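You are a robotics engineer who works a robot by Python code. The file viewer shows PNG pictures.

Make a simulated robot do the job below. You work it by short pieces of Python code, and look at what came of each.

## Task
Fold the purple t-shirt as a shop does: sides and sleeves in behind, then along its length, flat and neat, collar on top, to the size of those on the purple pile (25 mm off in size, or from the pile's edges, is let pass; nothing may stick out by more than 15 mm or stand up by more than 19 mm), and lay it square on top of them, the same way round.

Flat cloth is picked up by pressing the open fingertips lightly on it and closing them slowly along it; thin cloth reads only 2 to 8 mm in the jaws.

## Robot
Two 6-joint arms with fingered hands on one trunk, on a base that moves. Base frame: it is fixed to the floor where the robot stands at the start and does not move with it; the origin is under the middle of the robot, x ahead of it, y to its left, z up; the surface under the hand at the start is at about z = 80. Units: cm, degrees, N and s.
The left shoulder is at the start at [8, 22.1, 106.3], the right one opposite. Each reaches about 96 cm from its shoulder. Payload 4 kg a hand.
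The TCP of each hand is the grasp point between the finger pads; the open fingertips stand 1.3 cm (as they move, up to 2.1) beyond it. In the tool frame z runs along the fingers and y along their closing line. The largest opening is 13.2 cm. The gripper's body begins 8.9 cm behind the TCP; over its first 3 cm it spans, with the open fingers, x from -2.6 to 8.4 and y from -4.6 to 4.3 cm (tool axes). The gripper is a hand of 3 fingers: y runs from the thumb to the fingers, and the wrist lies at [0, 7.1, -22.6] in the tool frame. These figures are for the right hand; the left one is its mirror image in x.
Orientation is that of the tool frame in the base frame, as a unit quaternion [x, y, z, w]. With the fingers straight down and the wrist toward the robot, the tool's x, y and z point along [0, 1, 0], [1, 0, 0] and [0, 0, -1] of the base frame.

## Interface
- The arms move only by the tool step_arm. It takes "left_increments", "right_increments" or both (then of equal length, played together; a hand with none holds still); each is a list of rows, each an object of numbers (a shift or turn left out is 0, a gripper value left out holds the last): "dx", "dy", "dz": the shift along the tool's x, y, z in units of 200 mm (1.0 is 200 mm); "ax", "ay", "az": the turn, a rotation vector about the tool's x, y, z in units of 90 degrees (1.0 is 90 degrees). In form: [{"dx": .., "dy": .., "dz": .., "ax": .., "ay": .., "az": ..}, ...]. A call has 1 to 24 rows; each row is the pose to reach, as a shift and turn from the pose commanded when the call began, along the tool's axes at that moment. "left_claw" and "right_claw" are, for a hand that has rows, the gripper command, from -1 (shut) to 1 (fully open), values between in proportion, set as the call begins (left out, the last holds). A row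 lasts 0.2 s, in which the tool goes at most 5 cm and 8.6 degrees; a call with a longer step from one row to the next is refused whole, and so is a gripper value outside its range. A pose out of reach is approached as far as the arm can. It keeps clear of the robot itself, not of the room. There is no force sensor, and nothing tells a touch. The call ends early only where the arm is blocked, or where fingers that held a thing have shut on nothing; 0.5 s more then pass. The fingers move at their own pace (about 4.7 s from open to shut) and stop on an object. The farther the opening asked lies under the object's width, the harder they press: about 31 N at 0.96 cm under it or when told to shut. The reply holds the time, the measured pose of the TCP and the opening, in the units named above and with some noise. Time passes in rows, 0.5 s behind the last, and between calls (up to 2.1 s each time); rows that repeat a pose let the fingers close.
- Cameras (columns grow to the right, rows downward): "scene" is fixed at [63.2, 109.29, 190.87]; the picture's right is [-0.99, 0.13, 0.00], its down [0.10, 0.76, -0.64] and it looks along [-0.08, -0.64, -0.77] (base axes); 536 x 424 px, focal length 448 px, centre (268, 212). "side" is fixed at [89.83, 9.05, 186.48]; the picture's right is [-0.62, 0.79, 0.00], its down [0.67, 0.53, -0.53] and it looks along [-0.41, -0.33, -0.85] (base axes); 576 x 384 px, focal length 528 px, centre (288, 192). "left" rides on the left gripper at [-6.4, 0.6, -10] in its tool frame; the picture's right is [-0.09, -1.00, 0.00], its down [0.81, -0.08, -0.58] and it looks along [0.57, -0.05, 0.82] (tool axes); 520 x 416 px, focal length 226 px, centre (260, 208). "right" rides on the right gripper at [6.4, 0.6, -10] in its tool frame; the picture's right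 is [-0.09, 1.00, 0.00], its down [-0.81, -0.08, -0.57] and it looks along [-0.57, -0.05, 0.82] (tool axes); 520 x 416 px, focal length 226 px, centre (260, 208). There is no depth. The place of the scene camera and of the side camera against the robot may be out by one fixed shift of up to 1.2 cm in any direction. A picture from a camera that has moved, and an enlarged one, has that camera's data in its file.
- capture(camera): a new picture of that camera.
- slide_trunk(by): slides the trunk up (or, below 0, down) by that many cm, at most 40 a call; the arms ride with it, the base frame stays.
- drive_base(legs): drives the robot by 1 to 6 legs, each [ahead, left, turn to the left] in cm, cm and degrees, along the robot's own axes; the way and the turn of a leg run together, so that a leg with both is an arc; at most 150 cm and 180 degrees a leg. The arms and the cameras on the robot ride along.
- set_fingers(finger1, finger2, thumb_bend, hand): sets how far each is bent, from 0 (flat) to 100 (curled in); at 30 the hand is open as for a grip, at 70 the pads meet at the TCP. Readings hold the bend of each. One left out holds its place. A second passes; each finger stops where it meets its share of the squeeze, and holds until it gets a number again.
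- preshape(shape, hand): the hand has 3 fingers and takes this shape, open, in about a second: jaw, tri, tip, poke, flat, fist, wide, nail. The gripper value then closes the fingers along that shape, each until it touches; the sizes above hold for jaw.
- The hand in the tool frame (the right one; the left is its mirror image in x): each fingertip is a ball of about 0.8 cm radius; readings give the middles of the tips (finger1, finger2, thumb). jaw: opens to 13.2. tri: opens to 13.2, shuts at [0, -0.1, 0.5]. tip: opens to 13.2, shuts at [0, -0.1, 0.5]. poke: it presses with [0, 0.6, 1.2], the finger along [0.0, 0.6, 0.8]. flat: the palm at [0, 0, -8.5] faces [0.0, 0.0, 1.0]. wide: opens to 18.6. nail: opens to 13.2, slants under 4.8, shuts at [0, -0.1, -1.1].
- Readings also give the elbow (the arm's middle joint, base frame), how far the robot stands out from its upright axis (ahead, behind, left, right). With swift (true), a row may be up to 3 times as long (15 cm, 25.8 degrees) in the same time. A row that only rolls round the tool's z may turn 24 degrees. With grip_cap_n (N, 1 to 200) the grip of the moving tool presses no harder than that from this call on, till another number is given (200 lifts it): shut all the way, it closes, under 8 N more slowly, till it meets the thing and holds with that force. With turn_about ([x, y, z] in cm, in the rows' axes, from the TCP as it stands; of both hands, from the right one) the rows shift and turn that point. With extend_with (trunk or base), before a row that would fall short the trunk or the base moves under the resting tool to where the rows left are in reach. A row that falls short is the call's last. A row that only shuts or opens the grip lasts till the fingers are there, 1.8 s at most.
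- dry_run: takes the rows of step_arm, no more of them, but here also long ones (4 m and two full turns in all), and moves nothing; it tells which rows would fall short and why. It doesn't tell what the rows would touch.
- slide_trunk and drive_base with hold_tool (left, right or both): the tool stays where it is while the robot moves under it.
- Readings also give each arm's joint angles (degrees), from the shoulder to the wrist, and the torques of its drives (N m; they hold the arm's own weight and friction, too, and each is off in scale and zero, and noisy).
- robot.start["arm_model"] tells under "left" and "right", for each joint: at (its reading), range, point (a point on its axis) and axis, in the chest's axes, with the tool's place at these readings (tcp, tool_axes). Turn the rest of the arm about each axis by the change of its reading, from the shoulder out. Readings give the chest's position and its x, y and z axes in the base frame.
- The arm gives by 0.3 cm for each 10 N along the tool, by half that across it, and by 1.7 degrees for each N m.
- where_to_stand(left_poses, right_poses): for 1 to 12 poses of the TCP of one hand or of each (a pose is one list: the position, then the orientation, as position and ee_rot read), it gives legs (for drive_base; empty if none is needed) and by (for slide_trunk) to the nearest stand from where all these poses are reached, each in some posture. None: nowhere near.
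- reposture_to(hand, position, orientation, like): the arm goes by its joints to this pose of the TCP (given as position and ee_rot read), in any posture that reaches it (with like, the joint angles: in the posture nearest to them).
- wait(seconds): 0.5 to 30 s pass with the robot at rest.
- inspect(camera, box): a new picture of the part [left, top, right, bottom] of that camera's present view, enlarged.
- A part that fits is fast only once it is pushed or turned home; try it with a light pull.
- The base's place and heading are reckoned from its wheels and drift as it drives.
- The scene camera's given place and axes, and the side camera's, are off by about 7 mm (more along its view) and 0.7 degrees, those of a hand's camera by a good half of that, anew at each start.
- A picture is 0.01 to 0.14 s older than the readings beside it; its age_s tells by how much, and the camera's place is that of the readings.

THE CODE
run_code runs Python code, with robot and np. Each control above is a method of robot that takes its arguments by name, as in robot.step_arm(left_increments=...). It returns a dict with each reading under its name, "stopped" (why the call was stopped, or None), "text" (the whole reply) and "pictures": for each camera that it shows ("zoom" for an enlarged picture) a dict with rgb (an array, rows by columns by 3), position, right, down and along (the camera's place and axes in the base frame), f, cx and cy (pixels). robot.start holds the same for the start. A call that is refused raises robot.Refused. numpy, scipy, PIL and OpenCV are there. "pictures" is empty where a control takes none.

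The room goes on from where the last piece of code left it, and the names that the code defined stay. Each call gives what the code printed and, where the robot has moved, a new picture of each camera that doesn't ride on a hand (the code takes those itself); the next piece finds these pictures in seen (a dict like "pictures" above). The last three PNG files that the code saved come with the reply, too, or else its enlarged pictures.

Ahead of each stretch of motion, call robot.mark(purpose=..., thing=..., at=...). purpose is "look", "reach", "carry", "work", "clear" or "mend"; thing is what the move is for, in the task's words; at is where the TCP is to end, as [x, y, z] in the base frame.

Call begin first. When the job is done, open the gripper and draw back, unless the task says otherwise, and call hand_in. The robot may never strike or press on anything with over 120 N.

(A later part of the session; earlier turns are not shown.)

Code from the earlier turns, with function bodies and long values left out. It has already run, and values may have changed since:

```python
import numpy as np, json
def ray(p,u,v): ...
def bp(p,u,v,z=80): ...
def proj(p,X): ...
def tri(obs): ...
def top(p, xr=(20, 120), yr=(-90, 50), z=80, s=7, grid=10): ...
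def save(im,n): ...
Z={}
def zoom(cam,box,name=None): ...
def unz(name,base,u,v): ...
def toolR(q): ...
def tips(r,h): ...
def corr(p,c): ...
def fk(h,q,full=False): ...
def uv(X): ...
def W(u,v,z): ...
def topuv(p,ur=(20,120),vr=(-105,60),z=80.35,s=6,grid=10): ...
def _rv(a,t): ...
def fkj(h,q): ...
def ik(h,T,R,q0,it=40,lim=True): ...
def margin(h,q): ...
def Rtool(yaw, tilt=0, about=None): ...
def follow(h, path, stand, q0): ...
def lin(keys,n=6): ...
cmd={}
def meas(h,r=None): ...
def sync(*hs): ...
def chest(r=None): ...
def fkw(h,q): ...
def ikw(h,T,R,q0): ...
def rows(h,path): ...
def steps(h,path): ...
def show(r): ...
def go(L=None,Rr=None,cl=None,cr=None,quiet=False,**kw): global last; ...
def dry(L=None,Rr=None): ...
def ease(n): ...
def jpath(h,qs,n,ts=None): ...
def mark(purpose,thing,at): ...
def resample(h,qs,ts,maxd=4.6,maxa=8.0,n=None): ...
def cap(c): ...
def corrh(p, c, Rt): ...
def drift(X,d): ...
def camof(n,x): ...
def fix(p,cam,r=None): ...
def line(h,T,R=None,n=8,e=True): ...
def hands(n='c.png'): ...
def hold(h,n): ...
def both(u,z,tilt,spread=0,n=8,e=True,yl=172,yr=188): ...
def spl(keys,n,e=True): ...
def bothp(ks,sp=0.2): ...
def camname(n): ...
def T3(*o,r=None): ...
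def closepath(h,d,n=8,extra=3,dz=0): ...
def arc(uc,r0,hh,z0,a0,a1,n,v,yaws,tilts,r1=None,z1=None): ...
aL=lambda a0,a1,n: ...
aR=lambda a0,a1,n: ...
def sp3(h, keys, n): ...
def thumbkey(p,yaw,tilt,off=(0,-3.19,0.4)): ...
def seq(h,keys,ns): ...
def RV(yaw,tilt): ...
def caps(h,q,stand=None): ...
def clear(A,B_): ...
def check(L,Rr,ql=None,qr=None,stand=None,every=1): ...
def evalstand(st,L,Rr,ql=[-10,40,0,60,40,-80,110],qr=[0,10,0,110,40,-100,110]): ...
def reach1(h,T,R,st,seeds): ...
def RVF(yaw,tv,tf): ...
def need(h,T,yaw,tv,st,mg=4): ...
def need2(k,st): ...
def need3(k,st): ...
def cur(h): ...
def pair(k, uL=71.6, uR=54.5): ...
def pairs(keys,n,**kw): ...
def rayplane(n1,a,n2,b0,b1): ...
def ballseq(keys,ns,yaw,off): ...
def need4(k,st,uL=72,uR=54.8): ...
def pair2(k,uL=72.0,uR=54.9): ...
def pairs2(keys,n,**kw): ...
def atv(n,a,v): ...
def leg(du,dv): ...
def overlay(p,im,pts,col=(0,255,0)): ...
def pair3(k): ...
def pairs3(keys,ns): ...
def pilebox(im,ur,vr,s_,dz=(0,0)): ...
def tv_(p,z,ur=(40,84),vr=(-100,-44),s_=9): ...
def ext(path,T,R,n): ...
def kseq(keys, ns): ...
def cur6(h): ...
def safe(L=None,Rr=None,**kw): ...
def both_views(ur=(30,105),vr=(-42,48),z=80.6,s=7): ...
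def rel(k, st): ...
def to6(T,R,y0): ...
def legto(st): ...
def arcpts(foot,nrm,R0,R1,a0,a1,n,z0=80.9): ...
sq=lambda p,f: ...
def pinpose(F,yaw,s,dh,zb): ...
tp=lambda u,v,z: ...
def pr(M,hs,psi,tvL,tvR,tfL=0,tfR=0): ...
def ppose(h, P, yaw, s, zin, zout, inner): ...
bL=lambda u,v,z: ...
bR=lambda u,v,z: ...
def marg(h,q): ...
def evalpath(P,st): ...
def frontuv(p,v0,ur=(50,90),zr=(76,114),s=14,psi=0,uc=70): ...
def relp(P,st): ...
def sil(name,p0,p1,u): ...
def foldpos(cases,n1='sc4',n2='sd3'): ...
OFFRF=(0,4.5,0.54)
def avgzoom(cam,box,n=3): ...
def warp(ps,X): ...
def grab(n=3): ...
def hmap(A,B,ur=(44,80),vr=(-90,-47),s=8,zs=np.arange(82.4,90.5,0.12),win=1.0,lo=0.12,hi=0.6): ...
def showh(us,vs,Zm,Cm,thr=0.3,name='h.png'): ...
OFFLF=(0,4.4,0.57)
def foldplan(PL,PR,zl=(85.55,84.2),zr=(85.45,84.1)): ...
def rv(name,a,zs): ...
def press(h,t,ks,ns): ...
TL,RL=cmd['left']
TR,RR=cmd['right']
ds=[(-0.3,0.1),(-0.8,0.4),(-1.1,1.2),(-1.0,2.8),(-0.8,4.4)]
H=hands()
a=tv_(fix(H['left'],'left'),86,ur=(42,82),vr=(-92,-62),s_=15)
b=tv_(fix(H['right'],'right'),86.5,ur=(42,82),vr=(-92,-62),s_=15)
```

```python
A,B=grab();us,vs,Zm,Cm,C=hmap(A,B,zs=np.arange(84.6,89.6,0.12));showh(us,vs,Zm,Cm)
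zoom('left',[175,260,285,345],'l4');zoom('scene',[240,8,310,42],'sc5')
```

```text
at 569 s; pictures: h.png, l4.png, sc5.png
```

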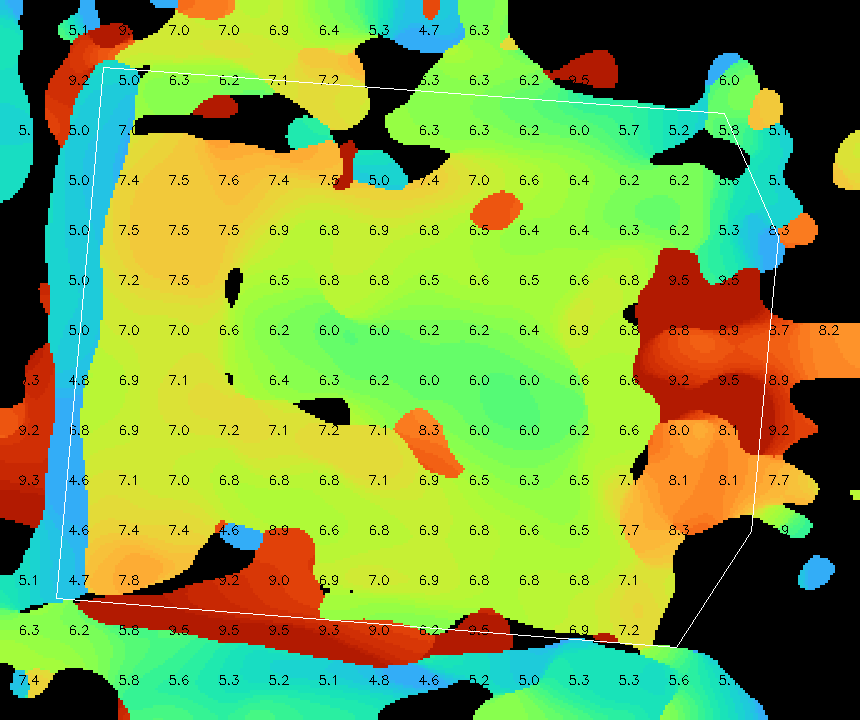

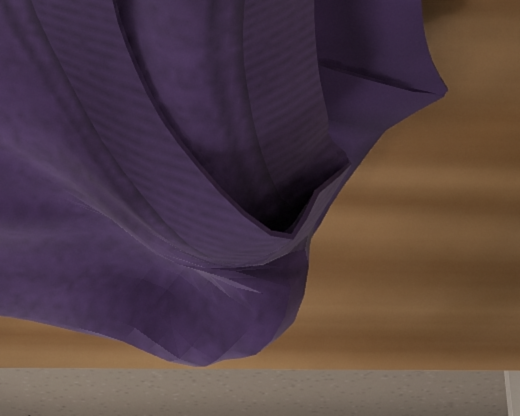

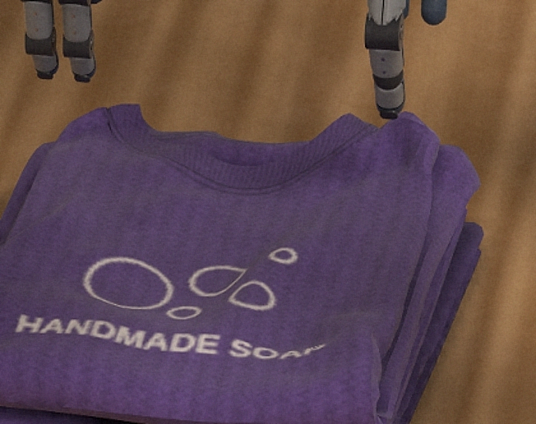

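```python
b=cur6('right');br=cmd['right'][0]+cmd['right'][1]@np.array(OFFRF);print(br,np.round(b,1))
Rp=ballseq([(*br,b[4]),(51.0,-81.8,91.3,-5),(51.2,-79.9,89.3,-14),(51.2,-80.2,86.8,-15),(51.15,-81.8,86.05,-15)],[3,2,3,3],265,OFFRF)
check(hold('left',len(Rp)),Rp,every=3)
mark('work','purple t-shirt, smooth the near shoulder',Rp[-1][0])
r=safe(Rr=Rp)
H=hands()
zoom('left',[175,260,315,385],'l4');zoom('scene',[222,5,312,75],'sc4');zoom('right',[200,60,400,250],'r3')
```

```text
[ 49.99249097 -85.51282557  92.22164983] [ 50.4 -81.   92.2 264.5   7.3  -2.3]
[ 70.5 -83.7  91.9] [-28.  14.  71.  30. -55. 131.] 0.0 [-10. -16. 106.  36. -97.  80.] 0.0 clr 6.8 elb [ 51. -49. 121.] [ 17. -76. 119.]
[ 70.5 -83.7  91.9] [-28.  14.  71.  30. -55. 131.] 0.0 [ -6. -14. 100.  49. -99.  78.] 0.0 clr 6.5 elb [ 51. -49. 121.] [ 19. -76. 119.]
[ 70.5 -83.7  91.9] [-28.  14.  71.  30. -55. 131.] 0.0 [ -4. -12.  92.  52. -99.  73.] 0.0 clr 6.9 elb [ 51. -49. 121.] [ 20. -76. 119.]
[ 70.5 -83.7  91.9] [-28.  14.  71.  30. -55. 131.] 0.0 [ -2. -11.  89.  51. -99.  70.] 0.0 clr 7.1 elb [ 51. -49. 121.] [ 21. -76. 119.]
[ 70.5 -83.7  91.9] [-28.  14.  71.  30. -55. 131.] 0.0 [  -1.  -10.   88.   51. -100.   69.] 0.0 clr 7.0 elb [ 51. -49. 121.] [ 21. -76. 119.]
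t 571.3 stopped None chest [ 27.1 -54.3 156.1] [12.38, -59.21, -40.9]
left [ 70.52 -83.82  91.87] err [-0.03 -0.16 -0.  ] 0.1 gap 7.31 bend [48.0, 48.0, 48.0] tips [[-1.22, 4.44, 0.41], [1.19, 4.44, 0.54], [-0.02, -4.61, 0.38]] 
   q [-28.4, 14.3, 0.0, 71.4, 30.0, -54.9, 130.9] tq [-0.01, 13.83, 0.15, 6.94, 0.22, 0.39, 0.1]
right [ 51.56 -77.73  87.71] err [ 0.02 -0.12 -0.02] 0.3 gap 7.2 bend [48.0, 49.0, 48.0] tips [[1.21, 4.44, 0.53], [-1.15, 4.29, 0.51], [0.01, -4.42, 0.33]] 
   q [-0.9, -10.7, 0.0, 88.8, 50.5, -99.9, 69.2] tq [0.8, 3.98, 0.11, 4.59, 0.33, -0.49, 0.09]
at 572 s; pictures: scene, side, l4.png, sc4.png, r3.png
```

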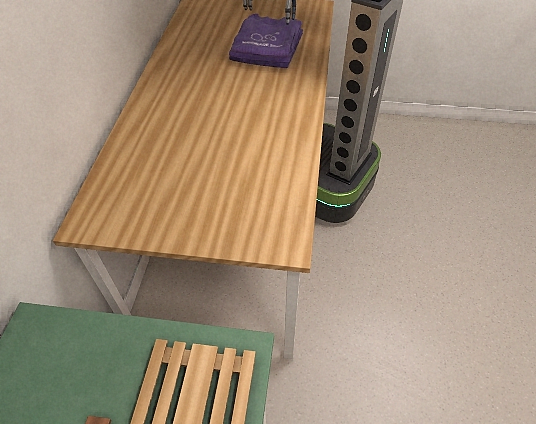

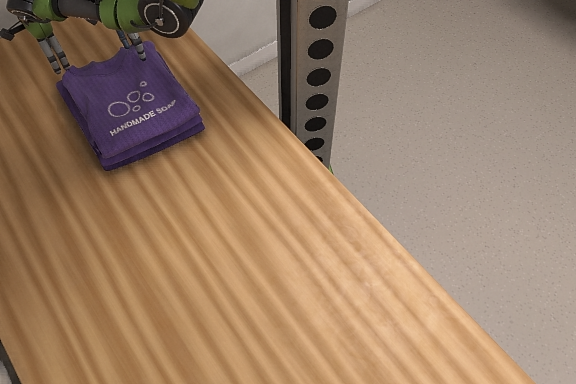

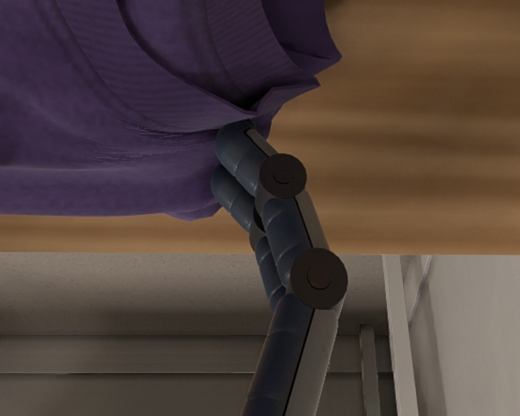

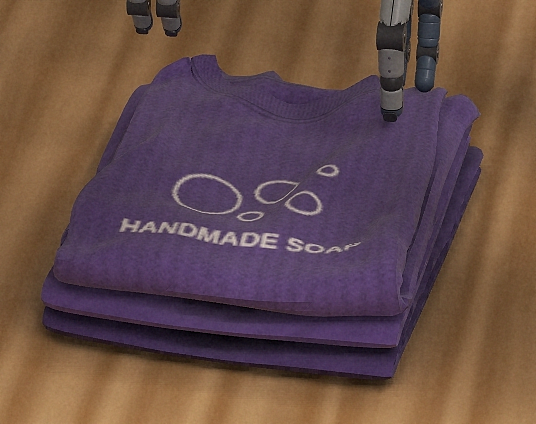

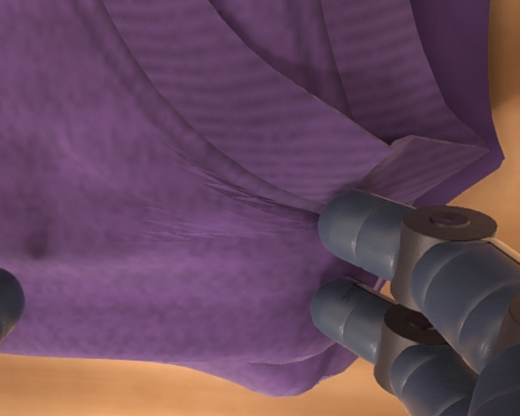

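```python
Rp=ballseq([(51.15,-81.8,86.05,-15),(51.1,-83.2,86.0,-15),(51.0,-84.4,86.3,-15),(51.0,-85.2,90,-12)],[2,2,3],265,OFFRF)
r=safe(Rr=Rp)
H=hands()
zoom('left',[175,260,285,345],'l4');zoom('scene',[222,5,312,75],'sc4');zoom('right',[230,60,380,230],'r3')
```

```text
t 573.6 stopped None chest [ 27.1 -54.3 156.1] [12.38, -59.21, -40.9]
left [ 70.51 -83.83  91.87] err [-0.03 -0.17 -0.  ] 0.1 gap 7.31 bend [48.0, 48.0, 48.0] tips [[-1.22, 4.44, 0.41], [1.19, 4.44, 0.54], [-0.02, -4.61, 0.38]] 
   q [-28.4, 14.3, 0.0, 71.4, 30.0, -54.9, 130.9] tq [-0.04, 15.22, 0.18, 6.26, 0.34, 0.44, 0.0]
right [ 51.4  -81.04  91.46] err [ 0.   -0.11 -0.  ] 0.4 gap 7.23 bend [48.0, 48.0, 48.0] tips [[1.21, 4.44, 0.53], [-1.19, 4.38, 0.44], [0.01, -4.42, 0.33]] 
   q [3.4, -11.1, 0.0, 96.5, 48.2, -106.7, 71.2] tq [-0.06, 4.13, 0.14, 4.55, 0.52, -0.36, 0.21]
at 574 s; pictures: scene, side, l4.png, sc4.png, r3.png
```

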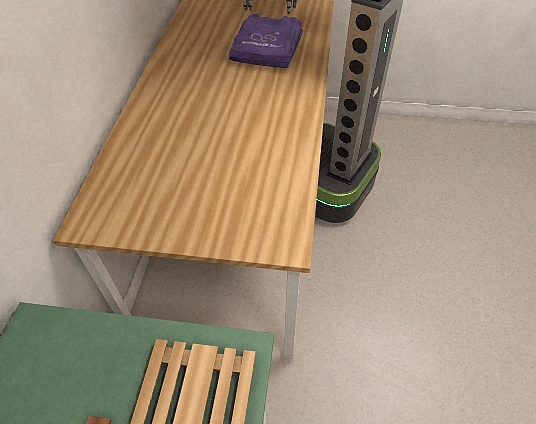

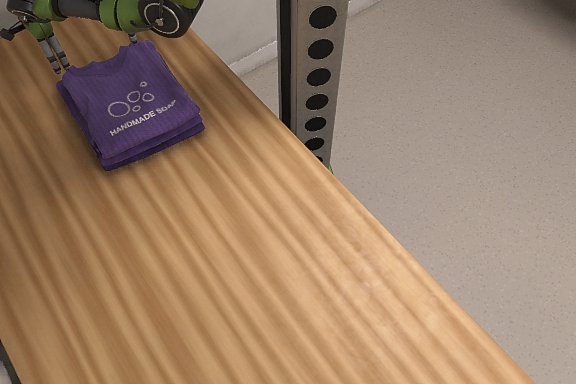

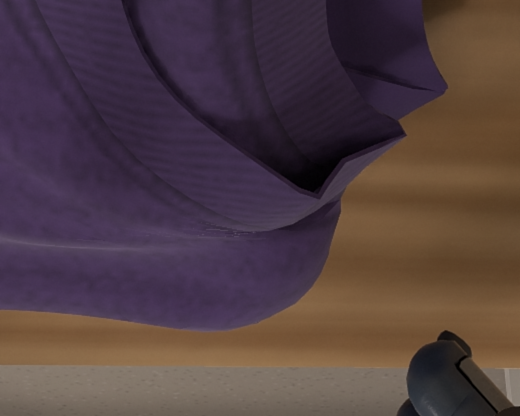

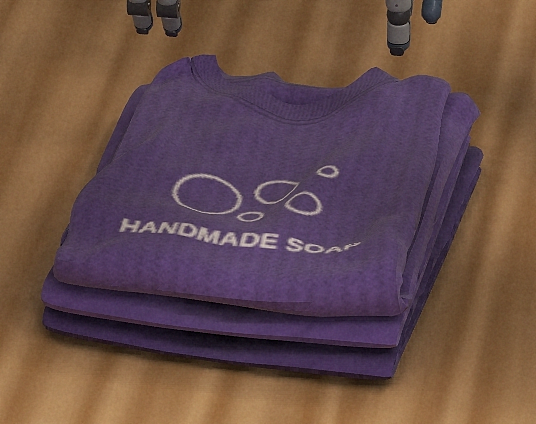

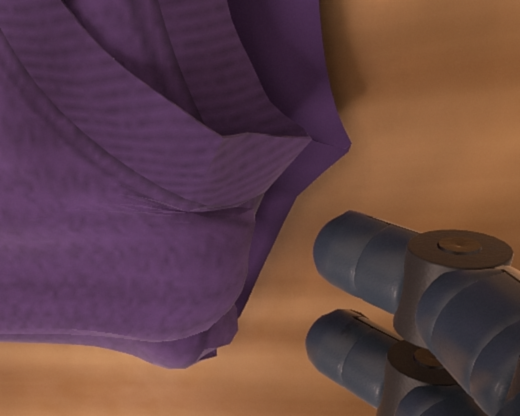

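```python
print('near tip',T3(('r3',312,138),('l4',406,135)),'band kink',T3(('r3',222,135),('l4',320,197)),'base',T3(('r3',256,210),('l4',340,200)))
print('near shoulder corner',T3(('r3',200,333),('l4',262,322)))
print('pile near tip',T3(('r3',351,147),('l4',447,92)))
print('hem near',rv('r3',(180,368),(85,85.5,86,86.5)),rv('r3',(216,355),(84.5,85,85.5)))
A,B=grab();us,vs,Zm,Cm,C=hmap(A,B,zs=np.arange(84.6,89.6,0.12));showh(us,vs,Zm,Cm)
zoom('scene',[222,5,312,75],'sc4');zoom('side',[45,30,225,175],'sd3')
a=tv_(fix(H['left'],'left'),86,ur=(42,82),vr=(-92,-62),s_=15);b=tv_(fix(H['right'],'right'),86.3,ur=(42,82),vr=(-92,-62),s_=15)
showh(us,vs,Zm,Cm);save(np.hstack([a,b]),'t.png');save(Z['sd3']['rgb'],'sd3.png')
```

```text
near tip (array([ 53.19, -84.73,  84.67]), array([0.03, 0.03])) band kink (array([ 54.17, -82.61,  87.09]), array([0.02, 0.02])) base (array([ 51.61, -83.1 ,  85.52]), array([0.02, 0.02]))
near shoulder corner (array([ 48.42, -81.19,  87.01]), array([0.11, 0.11]))
pile near tip (array([ 52.21, -85.94,  82.55]), array([0.07, 0.07]))
hem near [(45.6, -79.9, 85.0), (46.0, -80.0, 85.5), (46.4, -80.2, 86.0), (46.7, -80.3, 86.5)] [(45.8, -81.2, 84.5), (46.2, -81.3, 85.0), (46.5, -81.4, 85.5)]
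at 574 s; pictures: h.png, t.png, sd3.png
```

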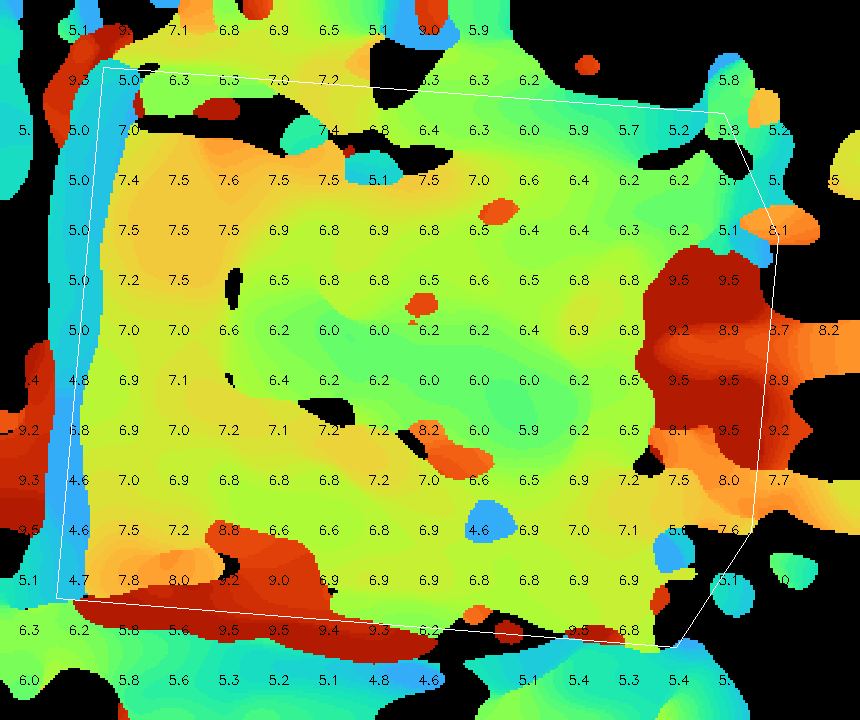

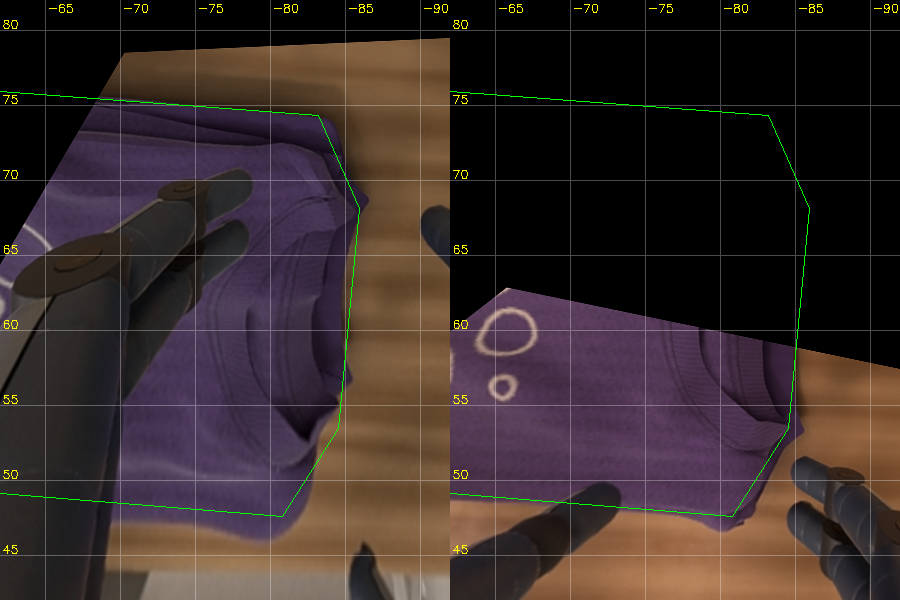

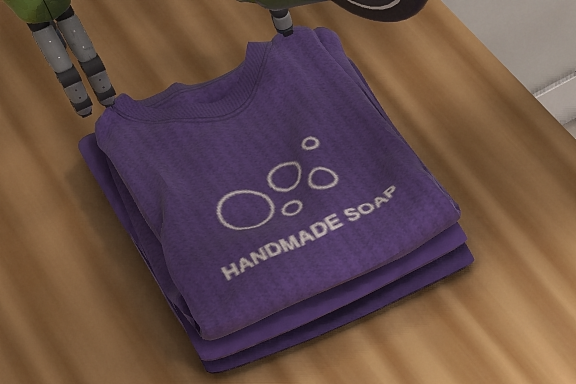

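```python
a=cur6('left');b=cur6('right');bl=cmd['left'][0]+cmd['left'][1]@np.array(OFFLF);br=cmd['right'][0]+cmd['right'][1]@np.array(OFFRF);print(bl,br)
Lp=ballseq([(*bl,a[4]),(70.4,-79.3,89.3,9),(70.3,-79.3,87,14),(70.3,-79.5,85.62,14),(70.3,-80.2,85.6,14),(70.2,-81.7,85.6,14)],[3,2,2,2,3],86,OFFLF)
Rp=ballseq([(*br,b[4]),(50.8,-80,90,-14),(50.7,-77.4,87.6,-15),(50.7,-77.5,85.68,-15),(50.65,-78.2,85.65,-15),(50.5,-79.7,85.65,-15)],[3,2,2,2,3],265,OFFRF)
check(Lp,Rp,every=3)
mark('work','purple t-shirt, stroke the top to length',Lp[-1][0])
r=safe(L=Lp,Rr=Rp)
H=hands()
zoom('scene',[222,5,312,75],'sc4');zoom('side',[45,30,225,175],'sd3')
```

```text
[ 70.77389267 -79.28193018  91.2061284 ] [ 51.  -85.2  90. ]
[ 70.3 -83.6  91.6] [-27.  13.  72.  34. -53. 127.] 0.0 [   0.  -12.   97.   49. -105.   73.] 0.0 clr 5.8 elb [ 51. -48. 120.] [ 21. -76. 119.]
[ 70.  -83.5  89.6] [-25.  10.  70.  46. -47. 115.] 0.0 [ -7. -14.  97.  53. -98.  77.] 0.0 clr 6.0 elb [ 50. -46. 120.] [ 19. -76. 119.]
[ 70.  -83.6  87.2] [-25.  11.  64.  53. -43. 107.] 0.0 [ -9. -13.  90.  53. -93.  73.] 0.0 clr 6.2 elb [ 50. -46. 120.] [ 20. -76. 119.]
[ 70.  -84.8  87.2] [-26.  12.  62.  53. -42. 107.] 0.0 [ -6. -13.  90.  52. -95.  72.] 0.0 clr 6.2 elb [ 51. -47. 120.] [ 20. -76. 119.]
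[ 69.9 -85.8  87.2] [-27.  14.  60.  53. -41. 107.] 0.0 [ -4. -12.  89.  52. -97.  70.] 0.0 clr 6.3 elb [ 51. -48. 121.] [ 20. -76. 119.]
t 576.6 stopped None chest [ 27.  -54.2 156.1] [12.38, -59.21, -40.9]
left [ 69.85 -85.95  87.17] err [-0.05 -0.13 -0.04] 0.5 gap 7.28 bend [48.0, 48.0, 48.0] tips [[-1.22, 4.44, 0.41], [1.19, 4.44, 0.54], [-0.02, -4.61, 0.38]] 
   q [-27.2, 13.7, 0.0, 60.2, 52.2, -40.4, 108.0] tq [-0.85, 13.25, 0.0, 6.54, 0.45, 0.32, 0.09]
right [ 50.99 -75.48  87.43] err [0.1  0.03 0.1 ] 0.3 gap 7.18 bend [48.0, 49.0, 48.0] tips [[1.21, 4.44, 0.53], [-1.19, 4.38, 0.44], [0.01, -4.42, 0.33]] 
   q [-4.2, -12.5, 0.0, 89.7, 51.7, -96.9, 70.6] tq [0.8, 1.93, -0.77, 4.09, -0.29, -0.1, 0.25]
at 578 s; pictures: scene, side, c.png, sc4.png, sd3.png
```

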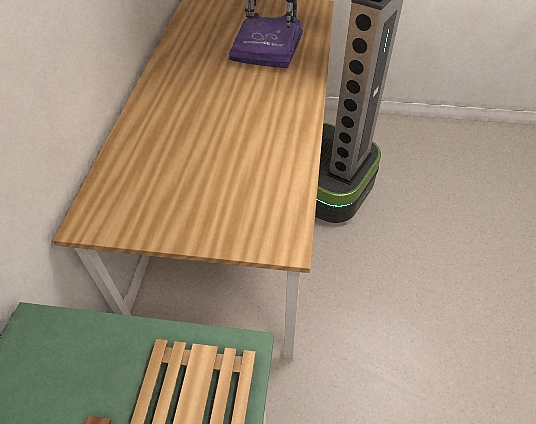

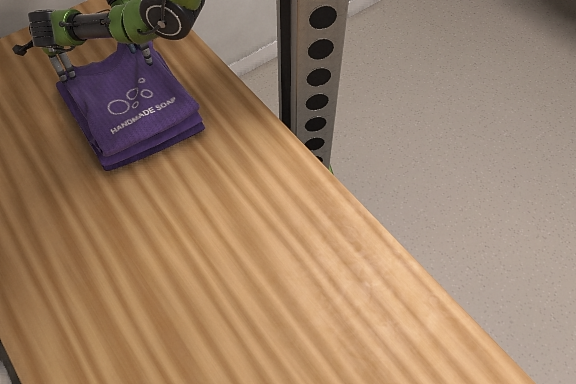

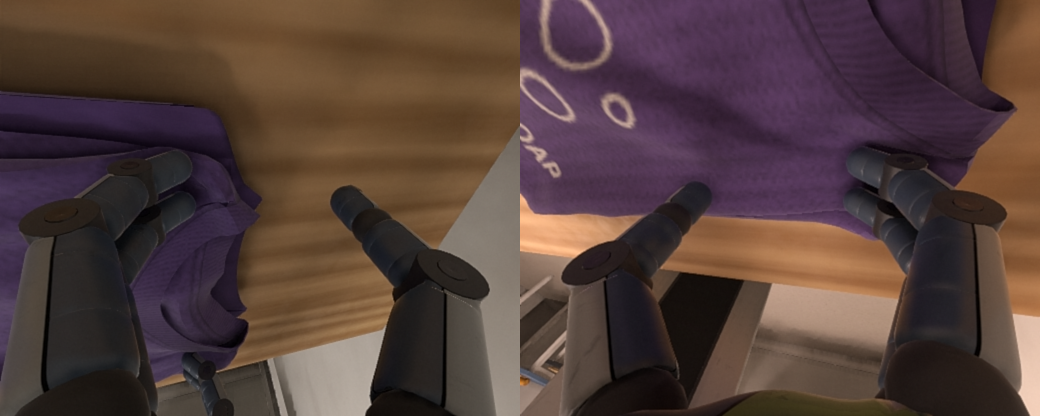

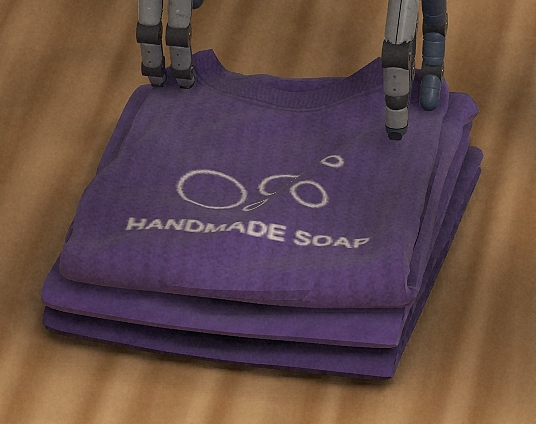

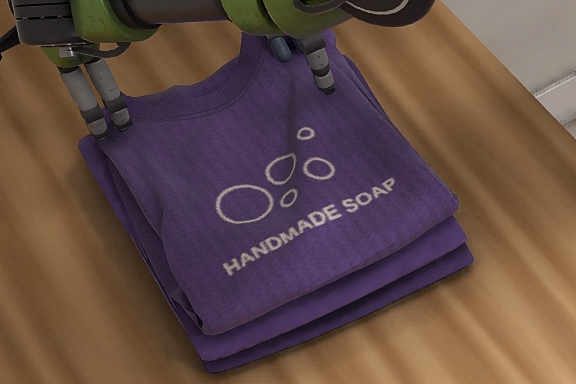

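```python
print('H',T3(('sc4',129,223),('sd3',227,269)),'P',T3(('sc4',364,243),('sd3',391,184)))
print('big circ',T3(('sc4',212,189),('sd3',244,204)),'small',T3(('sc4',332,161),('sd3',305,133)))
foldpos([(73,(80,279),(130,287),(222,331),(260,315)),(64,(180,294),(260,302),(290,300),(350,272)),(55,(300,305),(380,309),(390,249),(445,220))])
print('far fold',T3(('sc4',60,271),('sd3',205,331)),'near fold',T3(('sc4',410,303),('sd3',458,209)))
zoom('right',[380,50,520,200],'r3');zoom('left',[150,280,270,380],'l4');zoom('left',[150,120,290,260],'l3')
```

```text
H (array([ 70.71, -56.66,  87.41]), array([0.02, 0.02])) P (array([ 53.38, -57.09,  86.68]), array([0.06, 0.06]))
big circ (array([ 65.63, -63.48,  86.53]), array([0.09, 0.09])) small (array([ 56.91, -67.07,  87.39]), array([0.01, 0.01]))
73 [(1.0, array([-53.1,  85.9]), np.float64(-52.1)), (1.5, array([-53.4,  86.3]), np.float64(-51.9)), (2.0, array([-53.7,  86.7]), np.float64(-51.7))] pile edge -52.05
64 [(1.0, array([-52.7,  85.5]), np.float64(-51.7)), (1.5, array([-53. ,  85.8]), np.float64(-51.5)), (2.0, array([-53.3,  86.2]), np.float64(-51.3))] pile edge -51.18
55 [(1.0, array([-52.6,  85.4]), np.float64(-51.6)), (1.5, array([-52.9,  85.8]), np.float64(-51.4)), (2.0, array([-53.3,  86.1]), np.float64(-51.3))] pile edge -50.32
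far fold (array([ 75.34, -53.33,  85.26]), array([0.06, 0.06])) near fold (array([ 49.45, -51.78,  85.3 ]), array([0.11, 0.11]))
at 580 s; pictures: r3.png, l4.png, l3.png
```

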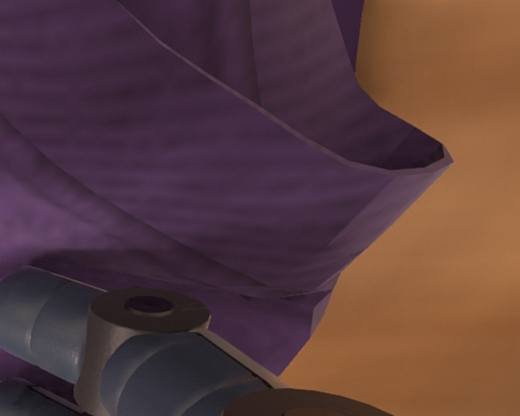

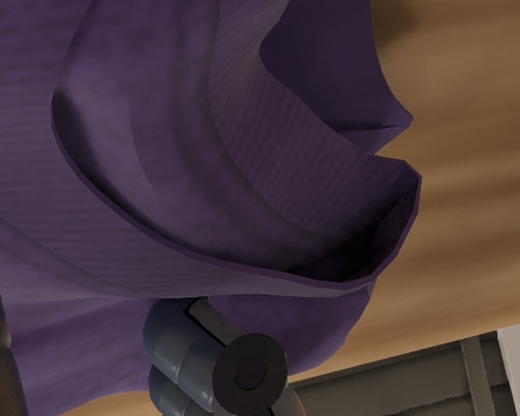

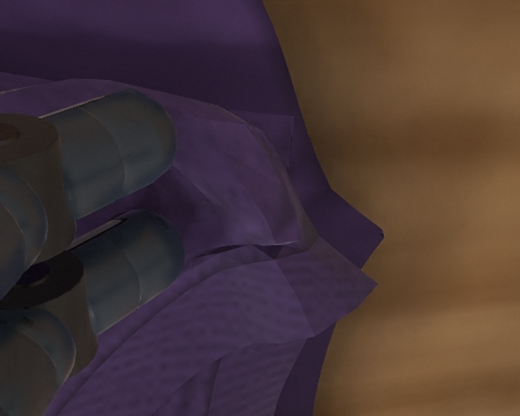

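```python
Lp=ballseq([(70.2,-81.7,85.6,14),(70.25,-81.75,85.42,14),(70.45,-82.4,85.42,14),(70.75,-83.5,85.42,14)],[1,2,3],86,OFFLF)
r=safe(L=Lp)
H=hands()
zoom('scene',[222,5,312,75],'sc4');zoom('side',[45,30,225,175],'sd3');zoom('left',[150,120,290,260],'l3')
```

```text
t 584.1 stopped None chest [ 27.  -54.3 156.1] [12.38, -59.21, -40.9]
left [ 70.41 -87.78  87.  ] err [-0.03 -0.16 -0.03] 0.4 gap 7.23 bend [48.0, 49.0, 48.0] tips [[-1.22, 4.44, 0.41], [1.14, 4.3, 0.54], [-0.02, -4.61, 0.38]] 
   q [-28.0, 17.5, 0.0, 54.6, 53.7, -38.7, 106.4] tq [-0.09, 15.24, -0.29, 5.51, 0.53, 0.45, -0.02]
right [ 50.99 -75.55  87.42] err [ 0.1  -0.04  0.09] 0.2 gap 7.23 bend [48.0, 48.0, 48.0] tips [[1.21, 4.44, 0.53], [-1.19, 4.38, 0.44], [0.01, -4.42, 0.33]] 
   q [-4.2, -12.5, 0.0, 89.8, 51.6, -96.9, 70.7] tq [1.08, 2.31, -0.06, 3.42, 0.17, -0.13, 0.02]
at 584 s; pictures: scene, side, sc4.png, sd3.png, l3.png
```

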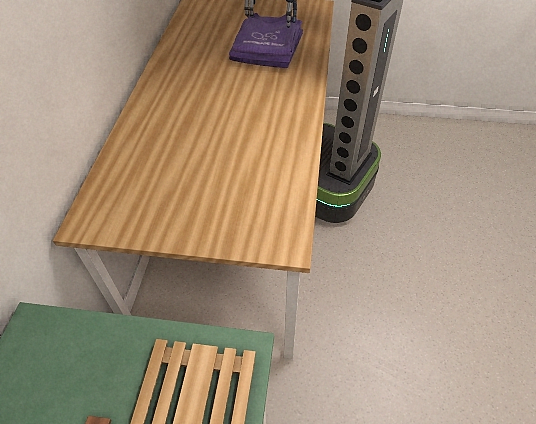

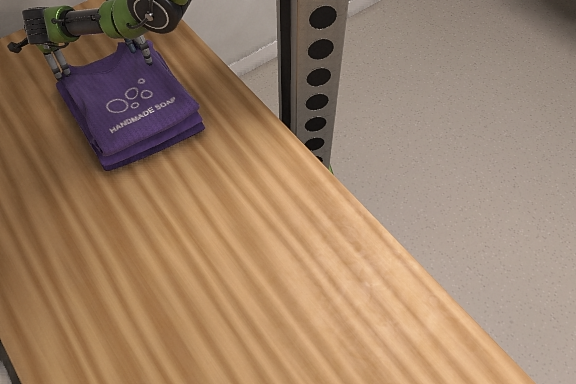

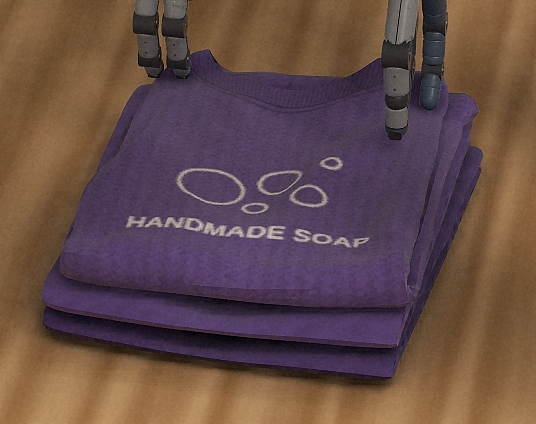

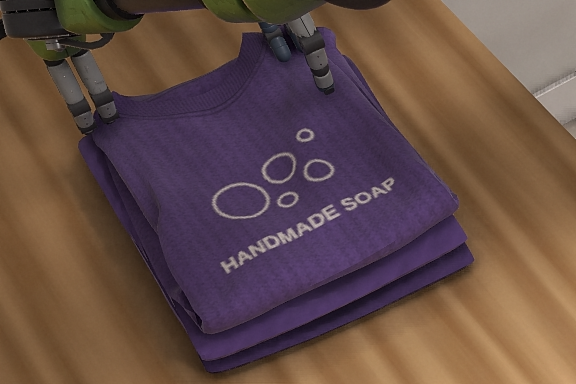

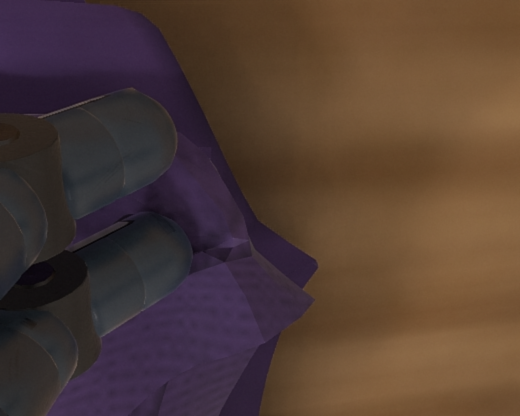

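```python
mark('clear','purple t-shirt',(70.5,-83,94))
a=cur6('left');b=cur6('right')
Lp=kseq([a,(a[0],a[1],a[2]+1.8,*a[3:]),(70.6,-85,92,85.5,7,0),(70.8,-82,94.5,85.3,2,0)],[2,2,2])
Rp=kseq([b,(b[0],b[1]-0.1,b[2]+1.8,*b[3:]),(51.2,-77.5,92.3,265.2,-8,0),(51.5,-79,94.5,265.3,-2,0)],[2,2,2])
check(Lp,Rp,every=3)
r=safe(L=Lp,Rr=Rp)
H=hands()
a=tv_(fix(H['left'],'left'),86,ur=(42,82),vr=(-92,-62),s_=15);b=tv_(fix(H['right'],'right'),86.3,ur=(42,82),vr=(-92,-62),s_=15)
save(np.hstack([a,b]),'t.png');zoom('scene',[222,5,312,75],'sc4')
```

```text
[ 70.4 -87.6  87.8] [-28.  17.  56.  53. -40. 108.] 0.0 [ -4. -13.  91.  52. -98.  71.] 0.0 clr 7.1 elb [ 52. -50. 121.] [ 20. -76. 119.]
[ 70.6 -85.   92. ] [-27.  14.  71.  37. -52. 124.] 0.0 [  -6.  -14.  102.   46. -101.   78.] 0.0 clr 6.6 elb [ 51. -48. 121.] [ 19. -76. 119.]
[ 70.8 -82.   94.5] [-26.  12.  79.  31. -61. 130.] 0.0 [  -7.  -15.  108.   41. -102.   81.] 0.0 clr 6.1 elb [ 51. -47. 120.] [ 18. -76. 119.]
t 586.1 stopped None chest [ 27.  -54.3 156.1] [12.38, -59.21, -40.9]
left [ 70.79 -82.13  94.5 ] err [-0.01 -0.13  0.  ] 0.2 gap 7.33 bend [48.0, 48.0, 48.0] tips [[-1.22, 4.44, 0.41], [1.22, 4.39, 0.56], [-0.02, -4.61, 0.38]] 
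   q [-26.5, 11.5, 0.0, 79.4, 30.5, -60.7, 130.3] tq [0.62, 14.09, -0.06, 6.39, 0.28, 0.37, 0.06]
right [ 51.55 -79.1   94.49] err [ 0.05 -0.1  -0.01] 0.3 gap 7.28 bend [48.0, 48.0, 48.0] tips [[1.25, 4.44, 0.57], [-1.21, 4.52, 0.57], [0.01, -4.42, 0.33]] 
   q [-6.9, -15.1, 0.0, 108.0, 41.6, -101.9, 81.0] tq [0.66, 3.08, 0.37, 5.76, 0.39, -0.23, 0.24]
at 586 s; pictures: scene, side, c.png, t.png, sc4.png
```

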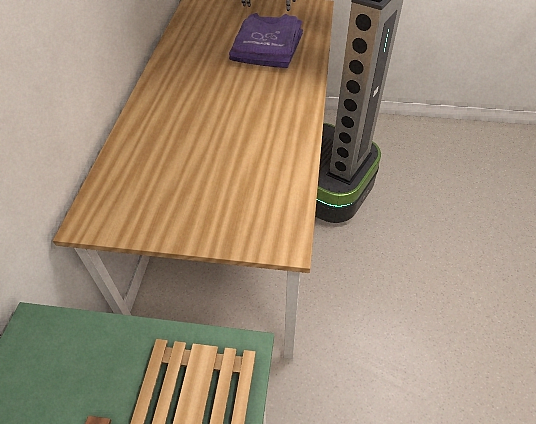

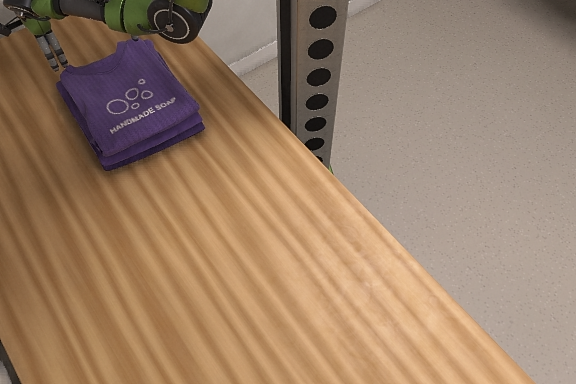

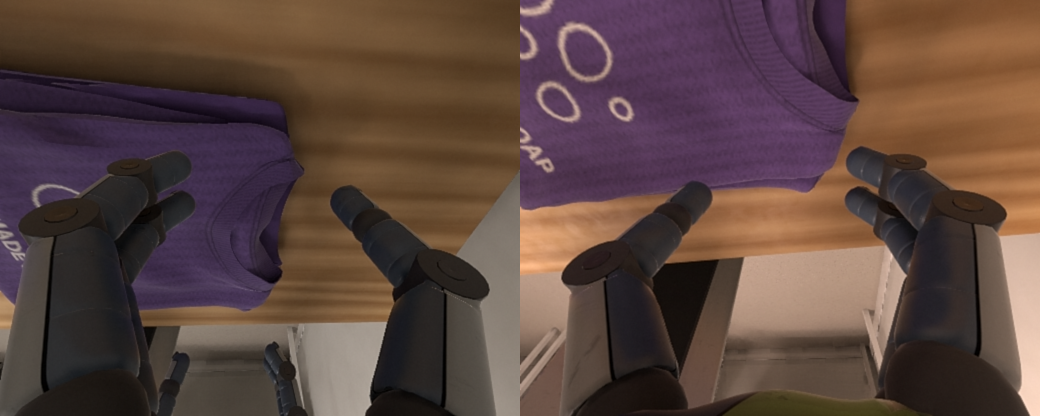

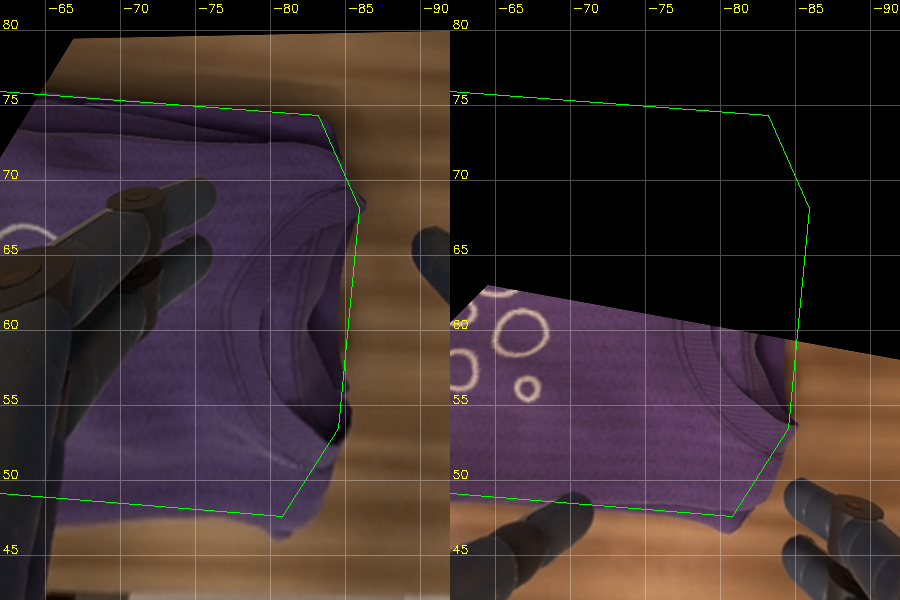

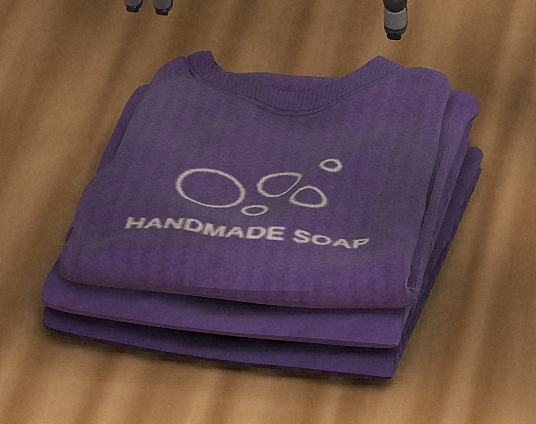

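```python
A,B=grab();us,vs,Zm,Cm,C=hmap(A,B,zs=np.arange(84.6,89.6,0.12));showh(us,vs,Zm,Cm)
zoom('left',[210,220,310,320],'l4');zoom('right',[240,40,370,205],'r3');showh(us,vs,Zm,Cm)
```

```text
at 586 s; pictures: l4.png, r3.png, h.png
```

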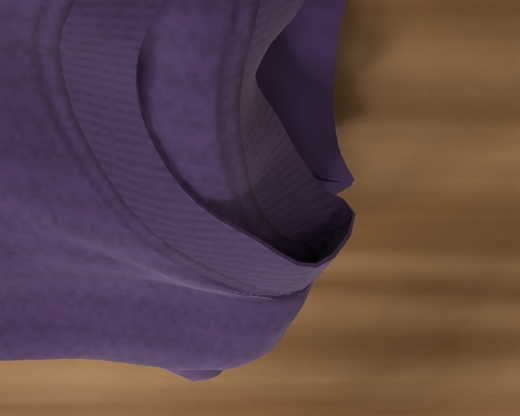

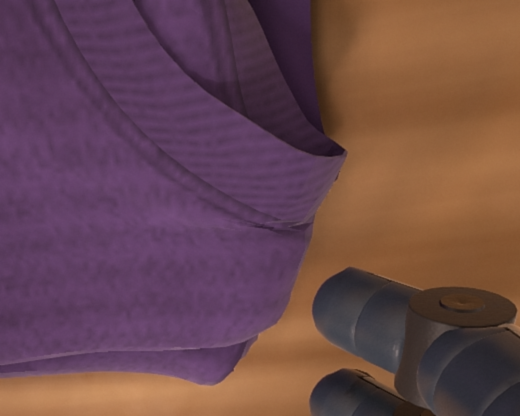

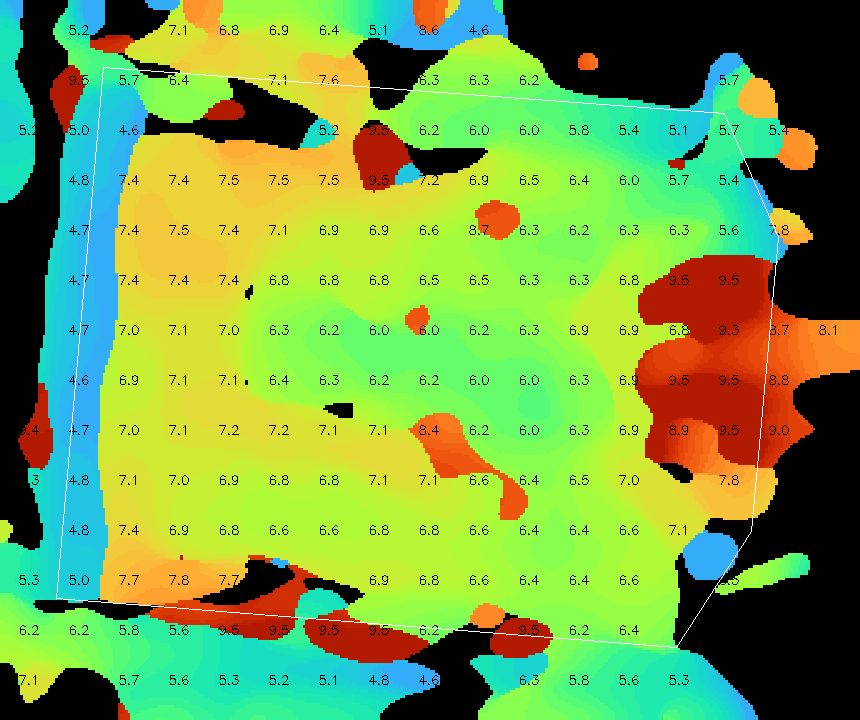

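```python
print('near tip',T3(('r3',346,152),('l4',354,214)),'band top',T3(('r3',308,155),('l4',308,266)),'base',T3(('r3',313,222),('l4',312,286)))
print('near shoulder',T3(('r3',255,337),('l4',245,365)),'hem nub',T3(('r3',217,384),('l4',197,380)))
print('pile tip',T3(('r3',337,178),('l4',353,181)))
zoom('scene',[240,8,310,42],'sc5');zoom('side',[50,34,160,100],'sd4');zoom('left',[230,100,330,220],'l3')
```

```text
near tip (array([ 53.43, -85.59,  84.93]), array([0.06, 0.06])) band top (array([ 54.05, -83.96,  87.3 ]), array([0.02, 0.02])) base (array([ 51.93, -84.24,  86.47]), array([0.03, 0.03]))
near shoulder (array([ 48.54, -82.18,  87.  ]), array([0.01, 0.01])) hem nub (array([ 46.39, -80.63,  86.21]), array([0.07, 0.07]))
pile tip (array([ 52.04, -85.94,  82.35]), array([0.09, 0.09]))
at 586 s; pictures: sc5.png, sd4.png, l3.png
```

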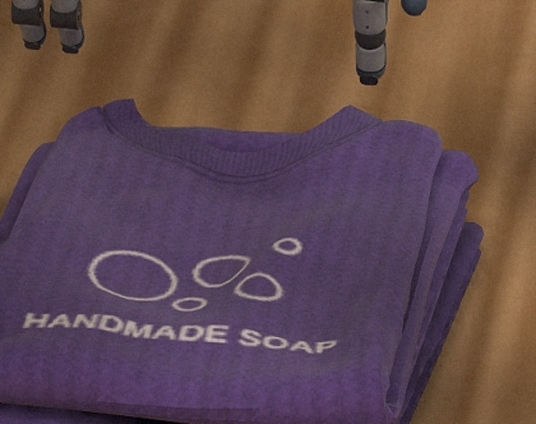

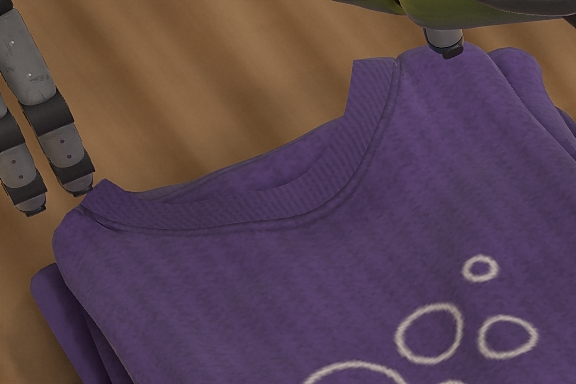

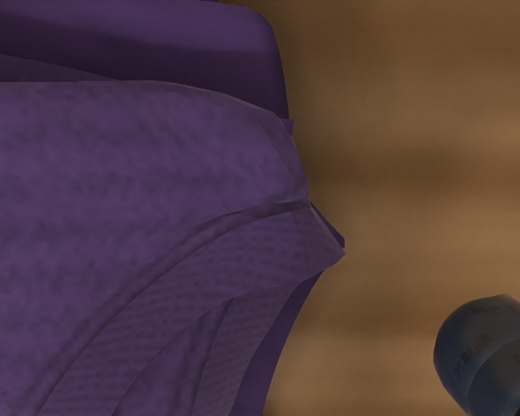

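```python
mark('clear','purple t-shirt',(68,-57,101))
Lp=kseq([cur6('left'),(70,-70,98,85.3,0,0),(68.5,-57,101,85.3,0,0)],[4,4]);Rp=kseq([cur6('right'),(49.5,-68,98,265.3,0,0),(46.5,-57,101,265.3,0,0)],[4,4])
check(Lp,Rp,every=3)
r=safe(L=Lp,Rr=Rp,cl=1,cr=1)
H=hands()
a=tv_(fix(H['left'],'left'),85,ur=(42,82),vr=(-92,-42),s_=10);b=tv_(fix(H['right'],'right'),85,ur=(42,82),vr=(-92,-42),s_=10)
save(np.hstack([a,b]),'t.png')
```

```text
[ 70.7 -79.1  95.4] [-24.   8.  85.  31. -65. 130.] 0.0 [-13. -17. 111.  41. -99.  86.] 0.0 clr 6.4 elb [ 49. -45. 120.] [ 17. -76. 119.]
[ 70. -70.  98.] [-17.  -2. 102.  32. -75. 127.] 0.0 [-32. -20. 118.  39. -89. 103.] 0.0 clr 7.3 elb [ 45. -40. 119.] [ 15. -79. 120.]
[ 68.9 -60.3 100.3] [ -4. -12. 115.  36. -84. 118.] 0.0 [-52. -20. 122.  34. -81. 121.] 0.0 clr 8.4 elb [ 40. -36. 119.] [ 16. -82. 120.]
[ 68.5 -57.  101. ] [  1. -15. 119.  37. -88. 115.] 0.0 [-58. -19. 122.  32. -79. 127.] 0.0 clr 8.7 elb [ 38. -35. 119.] [ 17. -82. 119.]
t 588.3 stopped None chest [ 26.9 -54.1 156.1] [12.38, -59.21, -40.9]
left [ 68.4  -57.14 100.96] err [-0.1  -0.14 -0.04] 0.2 gap 13.13 bend [30.0, 30.0, 30.0] tips [[-1.24, 7.41, 0.54], [1.22, 7.43, 0.52], [-0.05, -7.59, 0.36]] 
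   q [0.6, -15.3, 0.0, 119.3, 37.0, -87.7, 115.1] tq [-0.29, 5.63, 0.27, 6.52, 0.33, 0.23, 0.04]
right [ 46.51 -57.04 101.06] err [ 0.01 -0.04  0.06] 0.1 gap 13.21 bend [30.0, 30.0, 28.0] tips [[1.16, 7.38, 0.45], [-1.14, 7.47, 0.46], [-0.04, -7.5, 0.36]] 
   q [-58.2, -19.1, 0.0, 122.4, 31.6, -78.7, 127.2] tq [0.6, 1.21, 0.06, 6.21, 0.29, 0.41, 0.09]
at 588 s; pictures: scene, side, c.png, t.png
```

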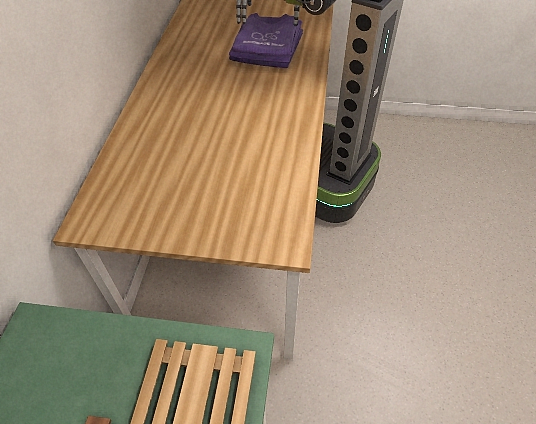

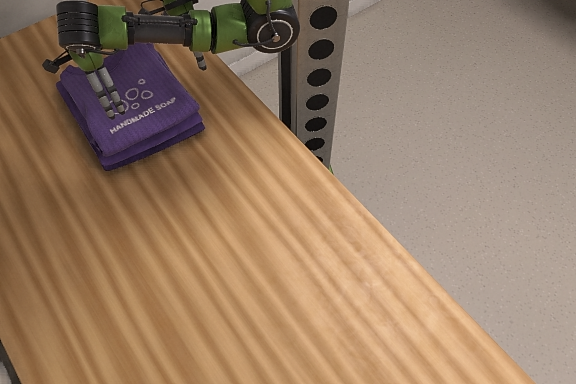

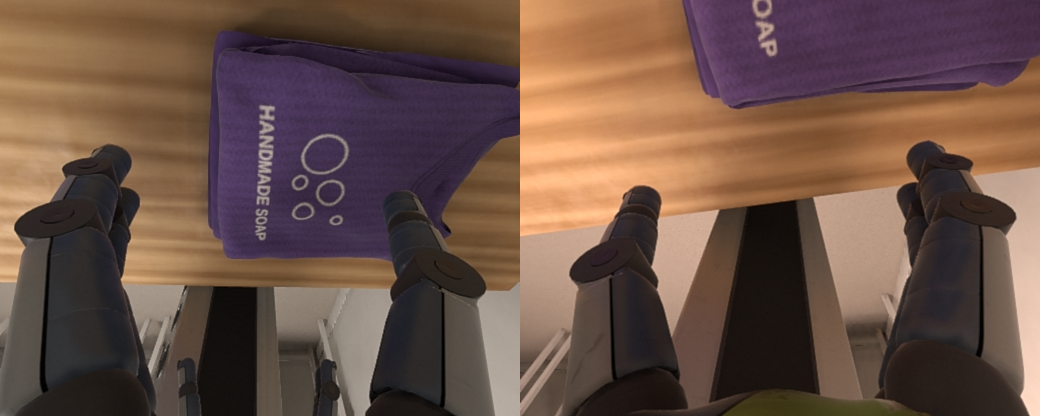

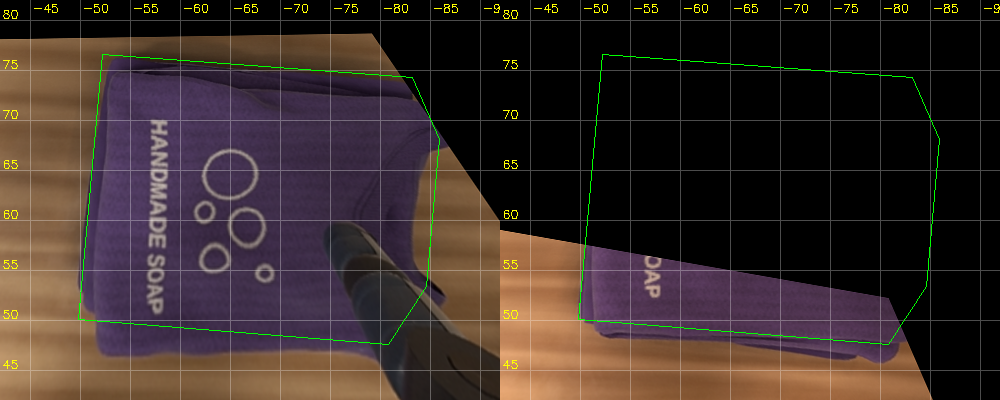

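```python
zoom('left',[190,15,390,135],'l3');zoom('left',[195,170,325,275],'l4');zoom('right',[160,0,330,125],'r3')
```

```text
at 588 s; pictures: l3.png, l4.png, r3.png
```

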